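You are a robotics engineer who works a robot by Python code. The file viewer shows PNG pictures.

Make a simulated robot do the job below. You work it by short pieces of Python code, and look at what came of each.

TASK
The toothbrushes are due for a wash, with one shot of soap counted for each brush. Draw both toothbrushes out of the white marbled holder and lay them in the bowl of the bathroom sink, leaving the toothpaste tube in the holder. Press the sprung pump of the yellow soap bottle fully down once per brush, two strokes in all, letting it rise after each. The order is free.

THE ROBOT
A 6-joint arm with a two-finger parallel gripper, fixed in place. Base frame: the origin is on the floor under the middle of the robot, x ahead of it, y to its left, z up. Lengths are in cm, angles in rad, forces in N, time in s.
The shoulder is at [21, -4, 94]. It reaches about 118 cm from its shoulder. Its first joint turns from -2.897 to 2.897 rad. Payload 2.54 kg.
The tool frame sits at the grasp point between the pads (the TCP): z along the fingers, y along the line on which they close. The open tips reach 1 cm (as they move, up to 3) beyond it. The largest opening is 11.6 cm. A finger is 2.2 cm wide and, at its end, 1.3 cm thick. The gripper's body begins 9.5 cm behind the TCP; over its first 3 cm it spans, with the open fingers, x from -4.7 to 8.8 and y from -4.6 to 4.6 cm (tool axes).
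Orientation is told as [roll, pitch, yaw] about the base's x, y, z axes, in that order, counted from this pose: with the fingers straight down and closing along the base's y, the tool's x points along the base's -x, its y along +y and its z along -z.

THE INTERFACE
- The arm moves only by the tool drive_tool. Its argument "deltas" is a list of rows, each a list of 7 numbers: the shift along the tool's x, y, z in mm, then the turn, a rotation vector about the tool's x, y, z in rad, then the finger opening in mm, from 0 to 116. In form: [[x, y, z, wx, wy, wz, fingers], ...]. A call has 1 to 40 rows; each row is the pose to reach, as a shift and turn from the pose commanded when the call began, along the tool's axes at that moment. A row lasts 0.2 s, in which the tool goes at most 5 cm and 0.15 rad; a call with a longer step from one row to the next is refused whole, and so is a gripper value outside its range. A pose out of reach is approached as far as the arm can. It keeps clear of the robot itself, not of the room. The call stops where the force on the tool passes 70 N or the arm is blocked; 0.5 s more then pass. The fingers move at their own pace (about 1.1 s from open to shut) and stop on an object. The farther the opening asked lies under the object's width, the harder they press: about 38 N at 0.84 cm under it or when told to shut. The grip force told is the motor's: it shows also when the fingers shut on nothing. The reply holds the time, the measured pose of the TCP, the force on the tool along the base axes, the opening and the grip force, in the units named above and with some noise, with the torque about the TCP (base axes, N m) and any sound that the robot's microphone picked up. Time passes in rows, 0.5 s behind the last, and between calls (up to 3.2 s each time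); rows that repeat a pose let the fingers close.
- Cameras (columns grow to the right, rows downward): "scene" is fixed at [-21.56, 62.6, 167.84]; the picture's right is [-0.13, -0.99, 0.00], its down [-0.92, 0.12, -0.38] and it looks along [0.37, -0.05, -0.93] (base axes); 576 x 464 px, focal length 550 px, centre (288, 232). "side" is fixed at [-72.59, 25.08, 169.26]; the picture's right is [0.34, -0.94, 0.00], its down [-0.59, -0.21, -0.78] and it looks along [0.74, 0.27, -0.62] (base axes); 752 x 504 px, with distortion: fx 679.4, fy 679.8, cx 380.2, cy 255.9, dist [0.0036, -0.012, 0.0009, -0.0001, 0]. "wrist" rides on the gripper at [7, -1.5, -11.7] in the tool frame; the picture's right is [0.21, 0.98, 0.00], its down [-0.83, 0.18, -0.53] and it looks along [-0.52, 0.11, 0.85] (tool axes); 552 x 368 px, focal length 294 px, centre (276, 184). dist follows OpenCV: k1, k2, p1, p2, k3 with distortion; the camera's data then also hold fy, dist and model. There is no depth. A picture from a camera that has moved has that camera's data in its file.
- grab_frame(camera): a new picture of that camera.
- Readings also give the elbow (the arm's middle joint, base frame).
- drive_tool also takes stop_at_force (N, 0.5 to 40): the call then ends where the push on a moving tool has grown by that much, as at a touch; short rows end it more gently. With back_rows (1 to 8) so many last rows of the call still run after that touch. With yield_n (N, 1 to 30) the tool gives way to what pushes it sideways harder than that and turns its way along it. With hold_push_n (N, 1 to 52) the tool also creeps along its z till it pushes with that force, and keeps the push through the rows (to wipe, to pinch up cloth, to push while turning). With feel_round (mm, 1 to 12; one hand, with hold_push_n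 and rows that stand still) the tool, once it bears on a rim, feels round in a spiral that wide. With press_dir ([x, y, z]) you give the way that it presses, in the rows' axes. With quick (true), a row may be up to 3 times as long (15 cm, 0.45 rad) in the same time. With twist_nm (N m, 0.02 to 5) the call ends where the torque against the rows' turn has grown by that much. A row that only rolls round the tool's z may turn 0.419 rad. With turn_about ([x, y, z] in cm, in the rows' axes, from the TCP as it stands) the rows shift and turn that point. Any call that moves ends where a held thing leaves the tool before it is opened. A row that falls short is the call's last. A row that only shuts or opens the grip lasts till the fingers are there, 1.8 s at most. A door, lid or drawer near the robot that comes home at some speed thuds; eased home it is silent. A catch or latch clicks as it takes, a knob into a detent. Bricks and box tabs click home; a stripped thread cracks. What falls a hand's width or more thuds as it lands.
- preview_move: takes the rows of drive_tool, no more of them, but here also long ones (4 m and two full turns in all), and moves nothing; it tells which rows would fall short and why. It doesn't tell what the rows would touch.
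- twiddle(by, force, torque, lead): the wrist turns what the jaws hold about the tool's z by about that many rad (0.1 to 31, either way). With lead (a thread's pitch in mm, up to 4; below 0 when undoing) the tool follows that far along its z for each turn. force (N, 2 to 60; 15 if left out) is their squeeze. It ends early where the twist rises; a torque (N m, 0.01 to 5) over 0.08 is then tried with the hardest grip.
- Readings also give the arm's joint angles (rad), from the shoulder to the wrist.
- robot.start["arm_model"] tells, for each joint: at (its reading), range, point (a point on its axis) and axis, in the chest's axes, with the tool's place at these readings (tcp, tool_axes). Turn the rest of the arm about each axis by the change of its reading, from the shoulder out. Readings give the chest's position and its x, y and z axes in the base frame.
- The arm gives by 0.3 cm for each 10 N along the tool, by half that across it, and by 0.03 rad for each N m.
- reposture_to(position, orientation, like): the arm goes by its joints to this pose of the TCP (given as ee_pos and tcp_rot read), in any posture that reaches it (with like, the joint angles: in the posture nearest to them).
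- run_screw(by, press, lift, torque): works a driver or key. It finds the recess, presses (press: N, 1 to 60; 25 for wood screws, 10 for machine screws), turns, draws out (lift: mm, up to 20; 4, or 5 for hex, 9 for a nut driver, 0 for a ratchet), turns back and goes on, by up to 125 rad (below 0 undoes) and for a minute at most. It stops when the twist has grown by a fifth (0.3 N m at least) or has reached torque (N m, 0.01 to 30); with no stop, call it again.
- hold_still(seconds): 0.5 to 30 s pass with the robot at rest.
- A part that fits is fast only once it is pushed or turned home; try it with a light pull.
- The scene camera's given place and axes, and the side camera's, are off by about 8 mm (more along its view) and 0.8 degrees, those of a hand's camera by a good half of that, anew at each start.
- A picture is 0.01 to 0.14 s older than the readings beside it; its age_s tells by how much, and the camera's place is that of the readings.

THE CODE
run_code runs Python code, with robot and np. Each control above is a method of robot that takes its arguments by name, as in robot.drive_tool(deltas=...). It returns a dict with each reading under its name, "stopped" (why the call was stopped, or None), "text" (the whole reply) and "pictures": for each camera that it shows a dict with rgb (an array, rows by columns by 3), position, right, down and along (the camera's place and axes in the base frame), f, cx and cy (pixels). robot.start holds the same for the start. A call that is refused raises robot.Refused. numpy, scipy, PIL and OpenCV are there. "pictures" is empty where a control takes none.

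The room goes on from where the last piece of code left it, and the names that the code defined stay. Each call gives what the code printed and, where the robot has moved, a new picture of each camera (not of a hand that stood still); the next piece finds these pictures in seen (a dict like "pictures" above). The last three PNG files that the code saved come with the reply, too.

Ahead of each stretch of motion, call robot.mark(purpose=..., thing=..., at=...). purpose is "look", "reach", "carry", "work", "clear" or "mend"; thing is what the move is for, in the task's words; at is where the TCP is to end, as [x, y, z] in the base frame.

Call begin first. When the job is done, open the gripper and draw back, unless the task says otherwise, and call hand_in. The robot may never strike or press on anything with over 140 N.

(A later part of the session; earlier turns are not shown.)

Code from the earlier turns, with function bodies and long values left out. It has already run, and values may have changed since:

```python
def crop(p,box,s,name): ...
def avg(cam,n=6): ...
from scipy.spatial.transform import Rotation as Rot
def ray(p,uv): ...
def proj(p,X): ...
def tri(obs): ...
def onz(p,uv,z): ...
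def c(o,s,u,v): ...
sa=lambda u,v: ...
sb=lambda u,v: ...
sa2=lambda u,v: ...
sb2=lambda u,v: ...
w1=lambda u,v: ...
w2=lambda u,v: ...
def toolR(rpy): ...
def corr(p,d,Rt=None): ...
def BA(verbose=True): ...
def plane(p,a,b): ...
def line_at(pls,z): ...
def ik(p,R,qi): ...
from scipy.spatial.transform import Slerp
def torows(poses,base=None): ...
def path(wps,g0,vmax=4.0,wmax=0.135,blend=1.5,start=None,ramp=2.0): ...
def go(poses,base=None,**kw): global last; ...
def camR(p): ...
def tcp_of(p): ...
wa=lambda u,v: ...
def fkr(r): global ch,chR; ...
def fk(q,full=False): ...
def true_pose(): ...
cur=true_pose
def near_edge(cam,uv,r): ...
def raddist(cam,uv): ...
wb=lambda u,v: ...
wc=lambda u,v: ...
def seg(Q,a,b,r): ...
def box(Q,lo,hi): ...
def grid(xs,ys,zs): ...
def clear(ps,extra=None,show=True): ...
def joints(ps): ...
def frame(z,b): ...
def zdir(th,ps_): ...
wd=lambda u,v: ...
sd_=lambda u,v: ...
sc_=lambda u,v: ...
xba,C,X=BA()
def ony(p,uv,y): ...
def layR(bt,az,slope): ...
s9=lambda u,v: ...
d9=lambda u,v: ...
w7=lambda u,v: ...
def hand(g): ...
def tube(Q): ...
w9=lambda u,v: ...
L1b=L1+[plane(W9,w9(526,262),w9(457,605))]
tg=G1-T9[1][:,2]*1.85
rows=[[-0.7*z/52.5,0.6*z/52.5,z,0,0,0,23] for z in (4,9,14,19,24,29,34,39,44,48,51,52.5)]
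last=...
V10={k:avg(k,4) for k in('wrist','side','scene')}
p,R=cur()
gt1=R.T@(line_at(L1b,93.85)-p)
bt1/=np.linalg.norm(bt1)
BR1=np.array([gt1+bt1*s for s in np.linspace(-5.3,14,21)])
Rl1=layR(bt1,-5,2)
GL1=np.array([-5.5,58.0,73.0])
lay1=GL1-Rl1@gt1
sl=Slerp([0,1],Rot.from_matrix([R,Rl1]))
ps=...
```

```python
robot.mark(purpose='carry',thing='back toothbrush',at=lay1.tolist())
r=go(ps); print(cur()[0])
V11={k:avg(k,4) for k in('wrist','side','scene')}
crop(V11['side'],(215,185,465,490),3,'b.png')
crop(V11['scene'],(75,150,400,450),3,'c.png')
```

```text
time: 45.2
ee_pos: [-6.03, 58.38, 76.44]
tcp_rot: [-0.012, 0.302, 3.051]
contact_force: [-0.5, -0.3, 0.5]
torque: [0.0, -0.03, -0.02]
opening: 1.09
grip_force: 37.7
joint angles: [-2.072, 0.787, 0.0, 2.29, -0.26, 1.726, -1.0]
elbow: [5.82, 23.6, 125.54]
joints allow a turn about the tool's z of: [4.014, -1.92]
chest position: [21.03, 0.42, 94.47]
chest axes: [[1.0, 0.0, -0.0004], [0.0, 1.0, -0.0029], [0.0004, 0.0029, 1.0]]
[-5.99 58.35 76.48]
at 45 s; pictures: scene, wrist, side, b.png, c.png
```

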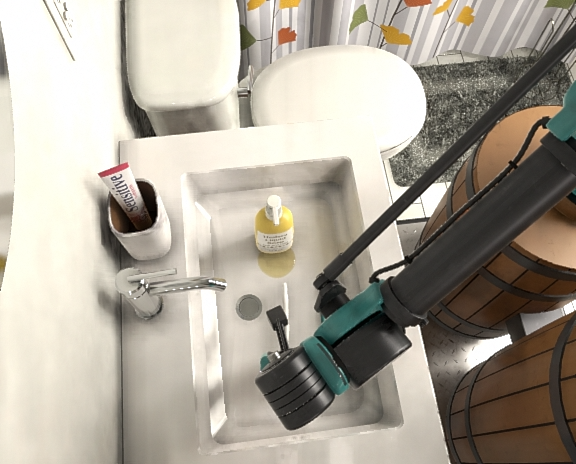

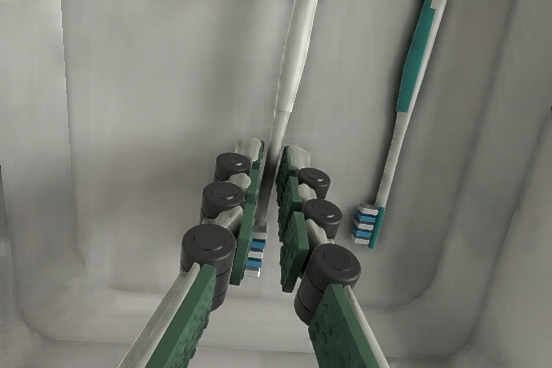

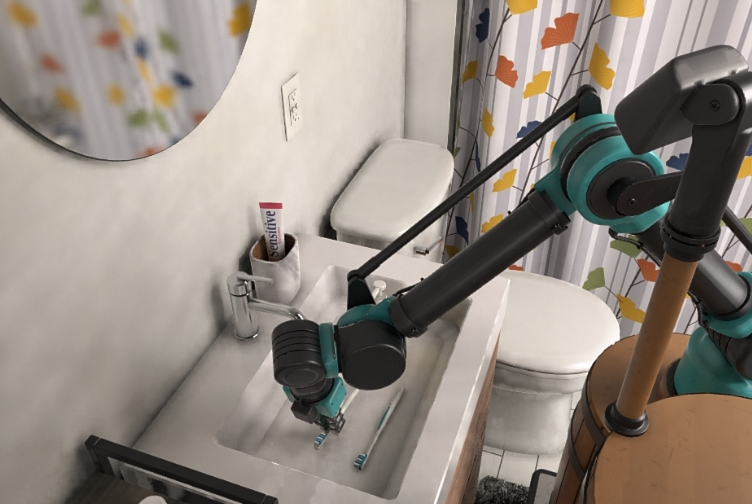

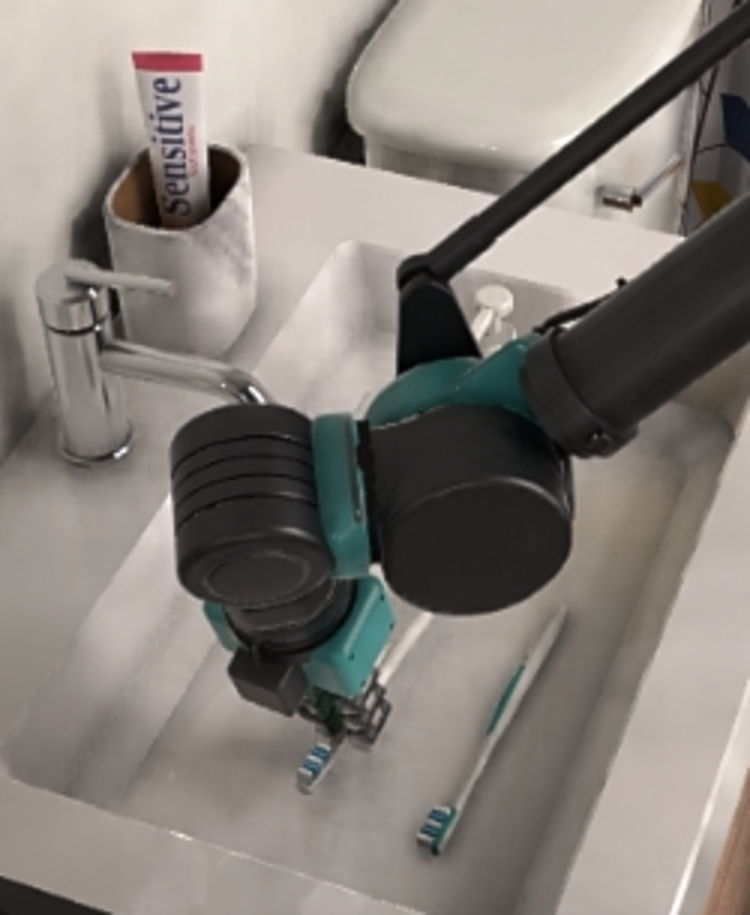

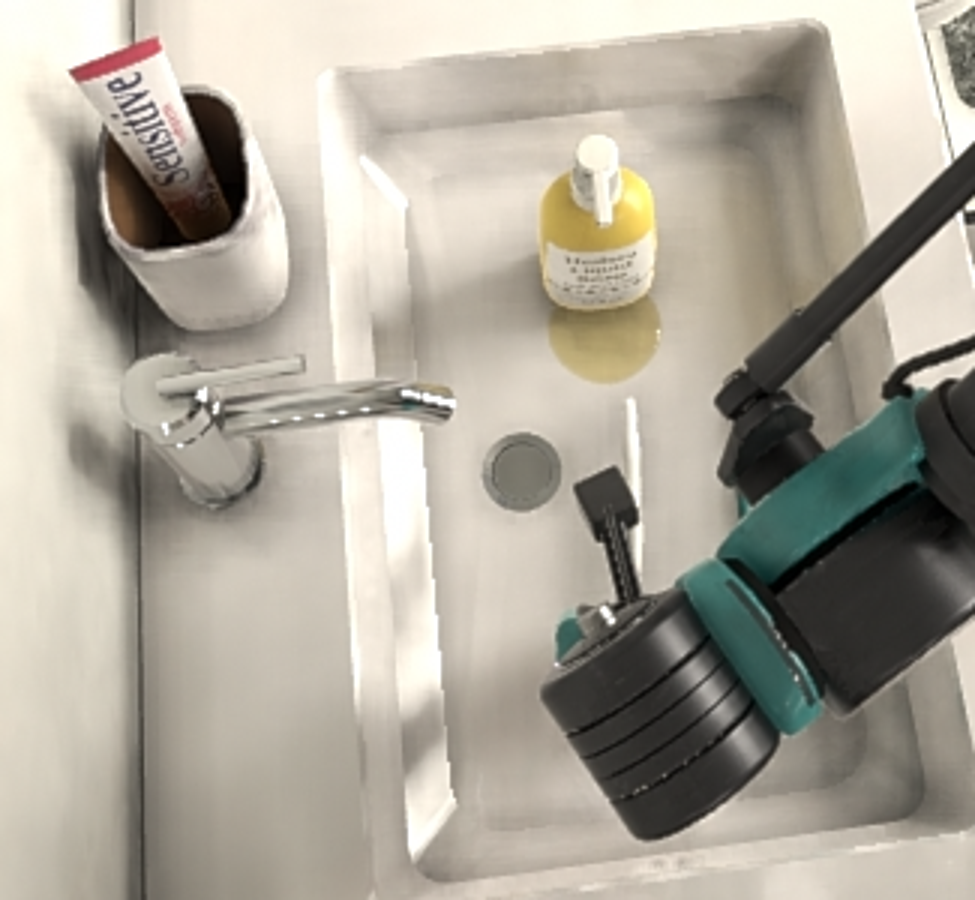

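```python
p,R=cur()
ps=[(p-np.array([0,0,d]),R,0) for d in (0.5,0.95,1.3,1.55,1.75,1.95,2.15,2.35,2.55,2.75)]
r=go(ps,stop_at_force=3); print(cur()[0])
```

```text
time: 47.3
ee_pos: [-5.92, 58.38, 74.59]
tcp_rot: [-0.007, 0.31, 3.051]
contact_force: [0.8, -0.6, 1.0]
torque: [0.0, -0.03, 0.0]
opening: 1.09
grip_force: 38.1
joint angles: [-2.075, 0.817, 0.0, 2.32, -0.265, 1.733, -1.0]
elbow: [5.3, 24.4, 124.58]
joints allow a turn about the tool's z of: [4.014, -1.92]
chest position: [21.03, 0.42, 94.47]
chest axes: [[1.0, 0.0, -0.0004], [0.0, 1.0, -0.0029], [0.0004, 0.0029, 1.0]]
stopped in row 8: the force on the tool changed by as much as was asked; the commanded pose now lies on the row's line, as far along as the tool got
[-5.95 58.24 74.7 ]
at 47 s; pictures: scene, wrist, side
```

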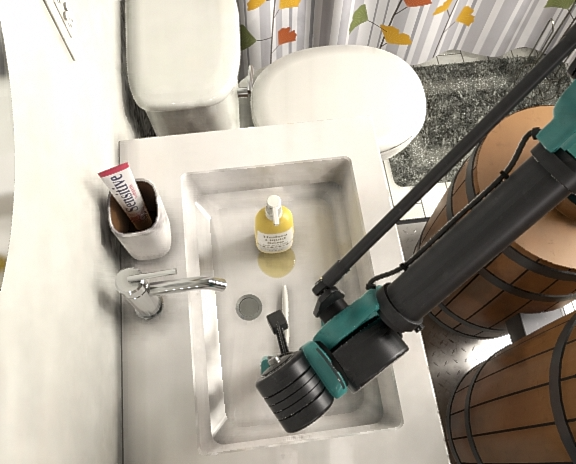

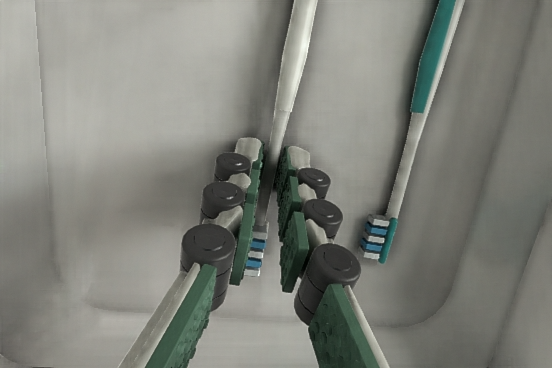

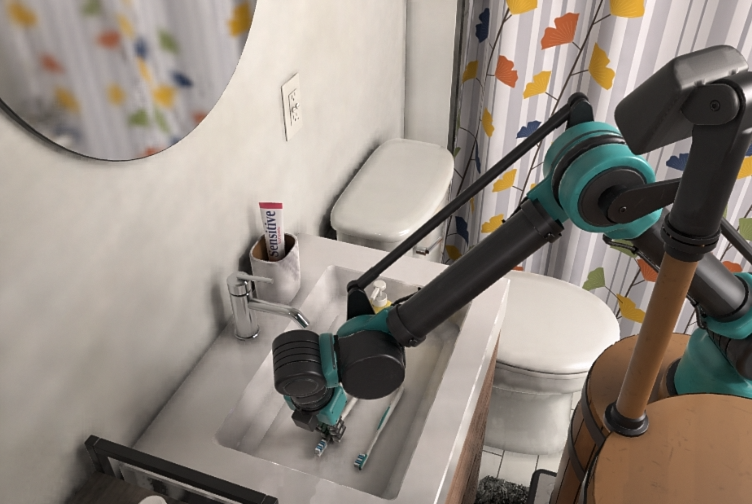

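```python
p,R=cur(); end=np.array([-2.0,46.0,104.0])
ps=[(p,R,28),(p+[0,0,0.1],R,28)]+path([(p+[-0.4,0,6],R,28,2.0),(end,R,90)],28,start=(p+[0,0,0.1],R))
clear(ps[5:]); print(robot.preview_move(deltas=torows(ps))['text'])
robot.mark(purpose='clear',thing='back toothbrush',at=end.tolist())
r=go(ps)
V12={k:avg(k,4) for k in('wrist','side','scene')}
crop(V12['side'],(215,185,465,490),3,'b.png')
crop(V12['scene'],(75,150,400,450),3,'c.png')
crop(V12['side'],(365,275,395,315),24,'a.png')
```

```text
{'pump': (14.2, 0), 'tap': (8.7, 0), 'holder': (19.8, 0), 'tube': (26.3, 0), 'wall': (20.7, 0), 'counter': (8.1, 0), 'floor': (4.7, 0)}
every row is in reach
time: 51.3
ee_pos: [-1.86, 46.22, 103.8]
tcp_rot: [-0.007, 0.299, 3.056]
contact_force: [-0.5, 0.1, -0.2]
torque: [-0.02, 0.0, 0.03]
opening: 8.89
grip_force: 0.0
joint angles: [-2.11, 0.243, 0.0, 1.84, -0.251, 1.737, -0.969]
elbow: [15.45, 5.19, 137.24]
joints allow a turn about the tool's z of: [3.84, -1.92]
chest position: [21.12, 0.18, 94.43]
chest axes: [[1.0, 0.0, -0.0006], [0.0, 1.0, -0.0017], [0.0006, 0.0017, 1.0]]
at 51 s; pictures: scene, wrist, side, b.png, c.png, a.png
```

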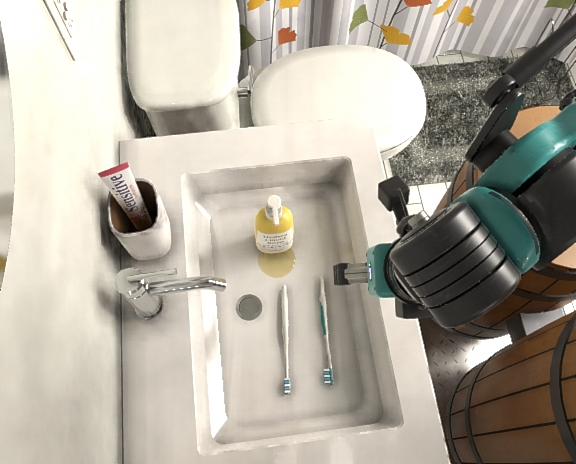

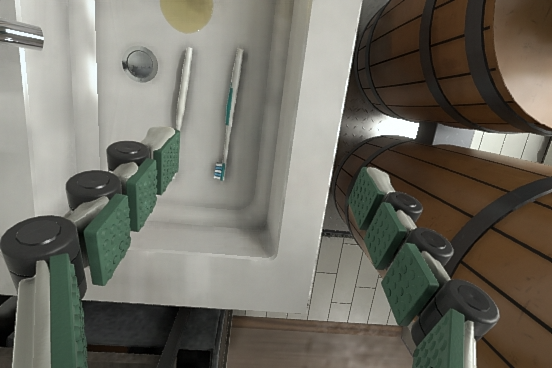

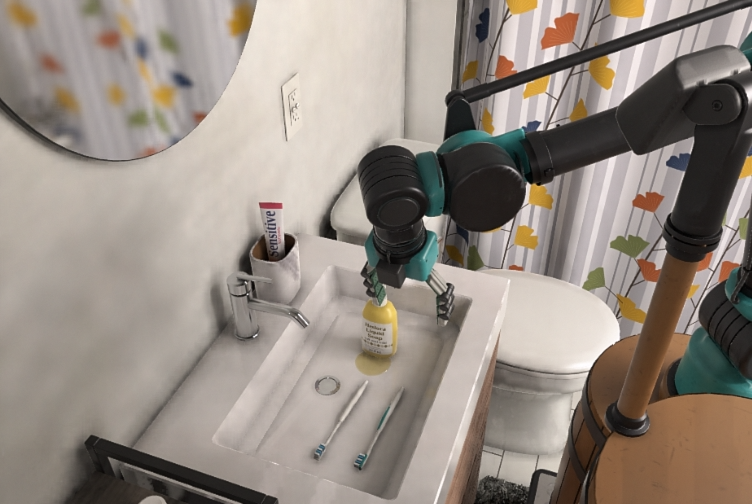

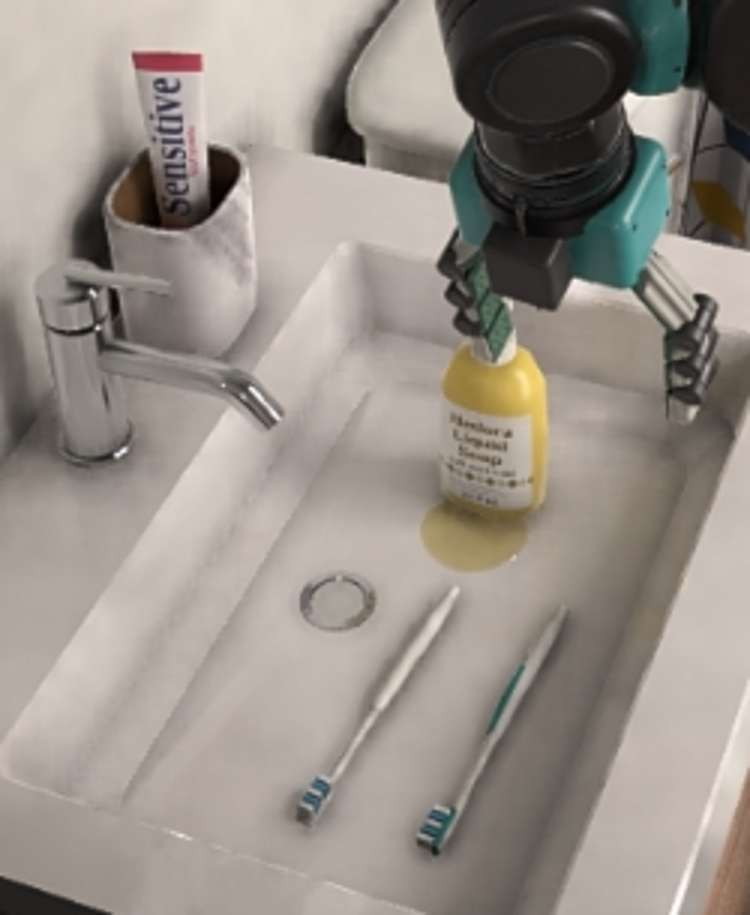

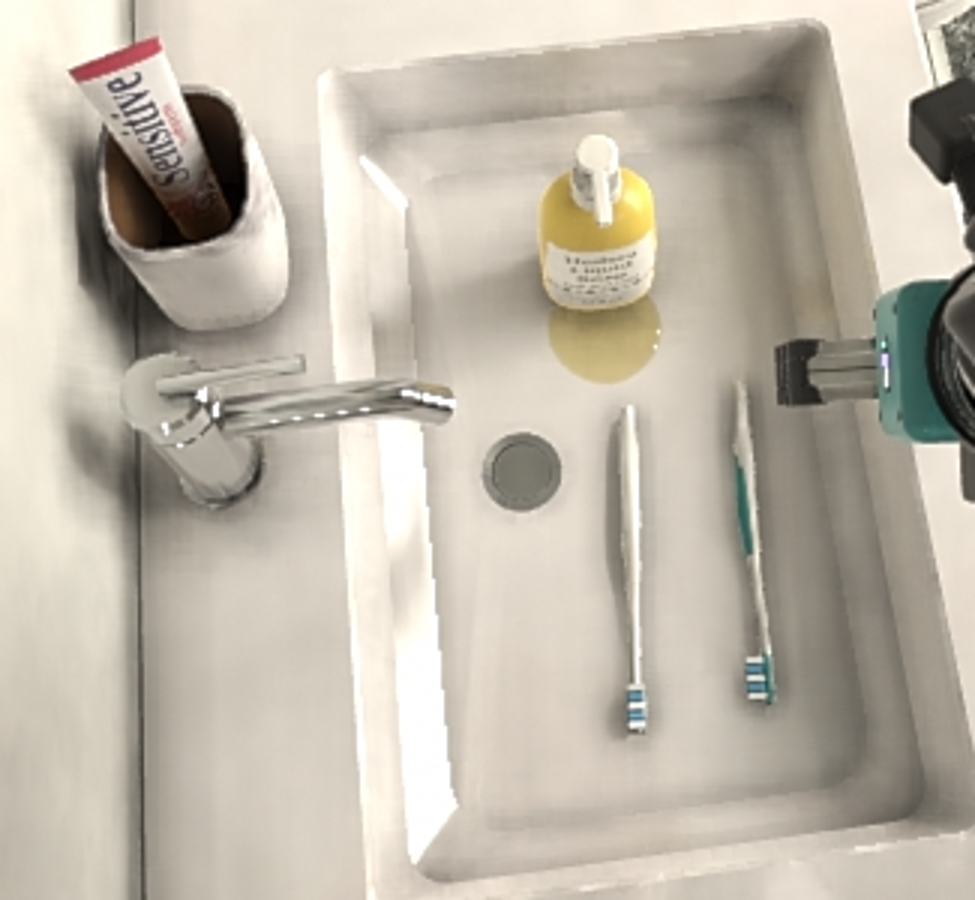

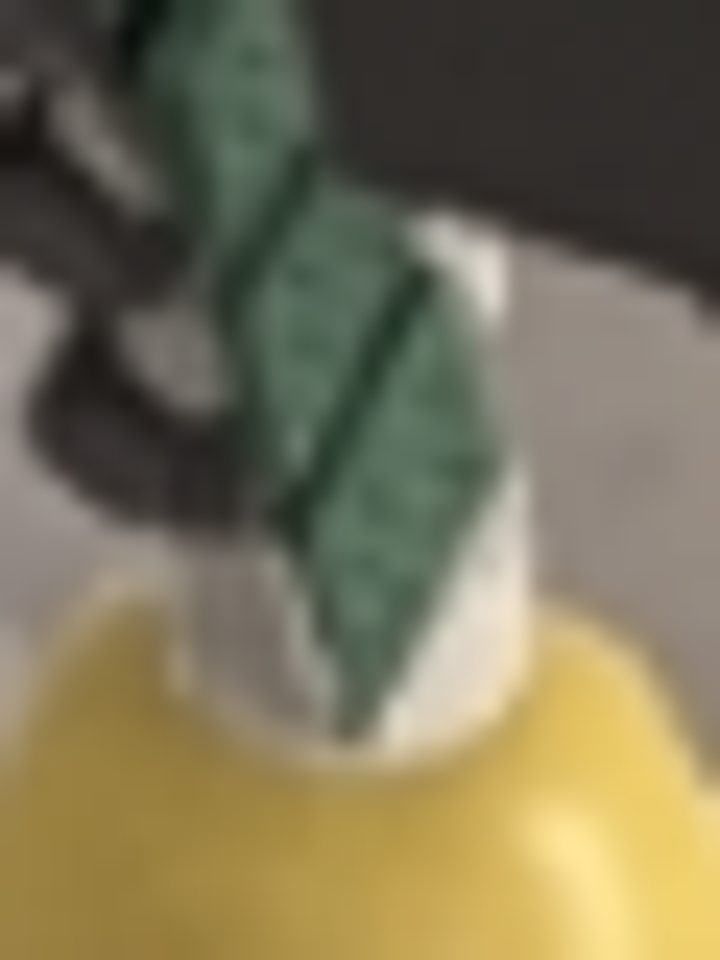

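Request:
hand_in()

```text
Handed in.
```

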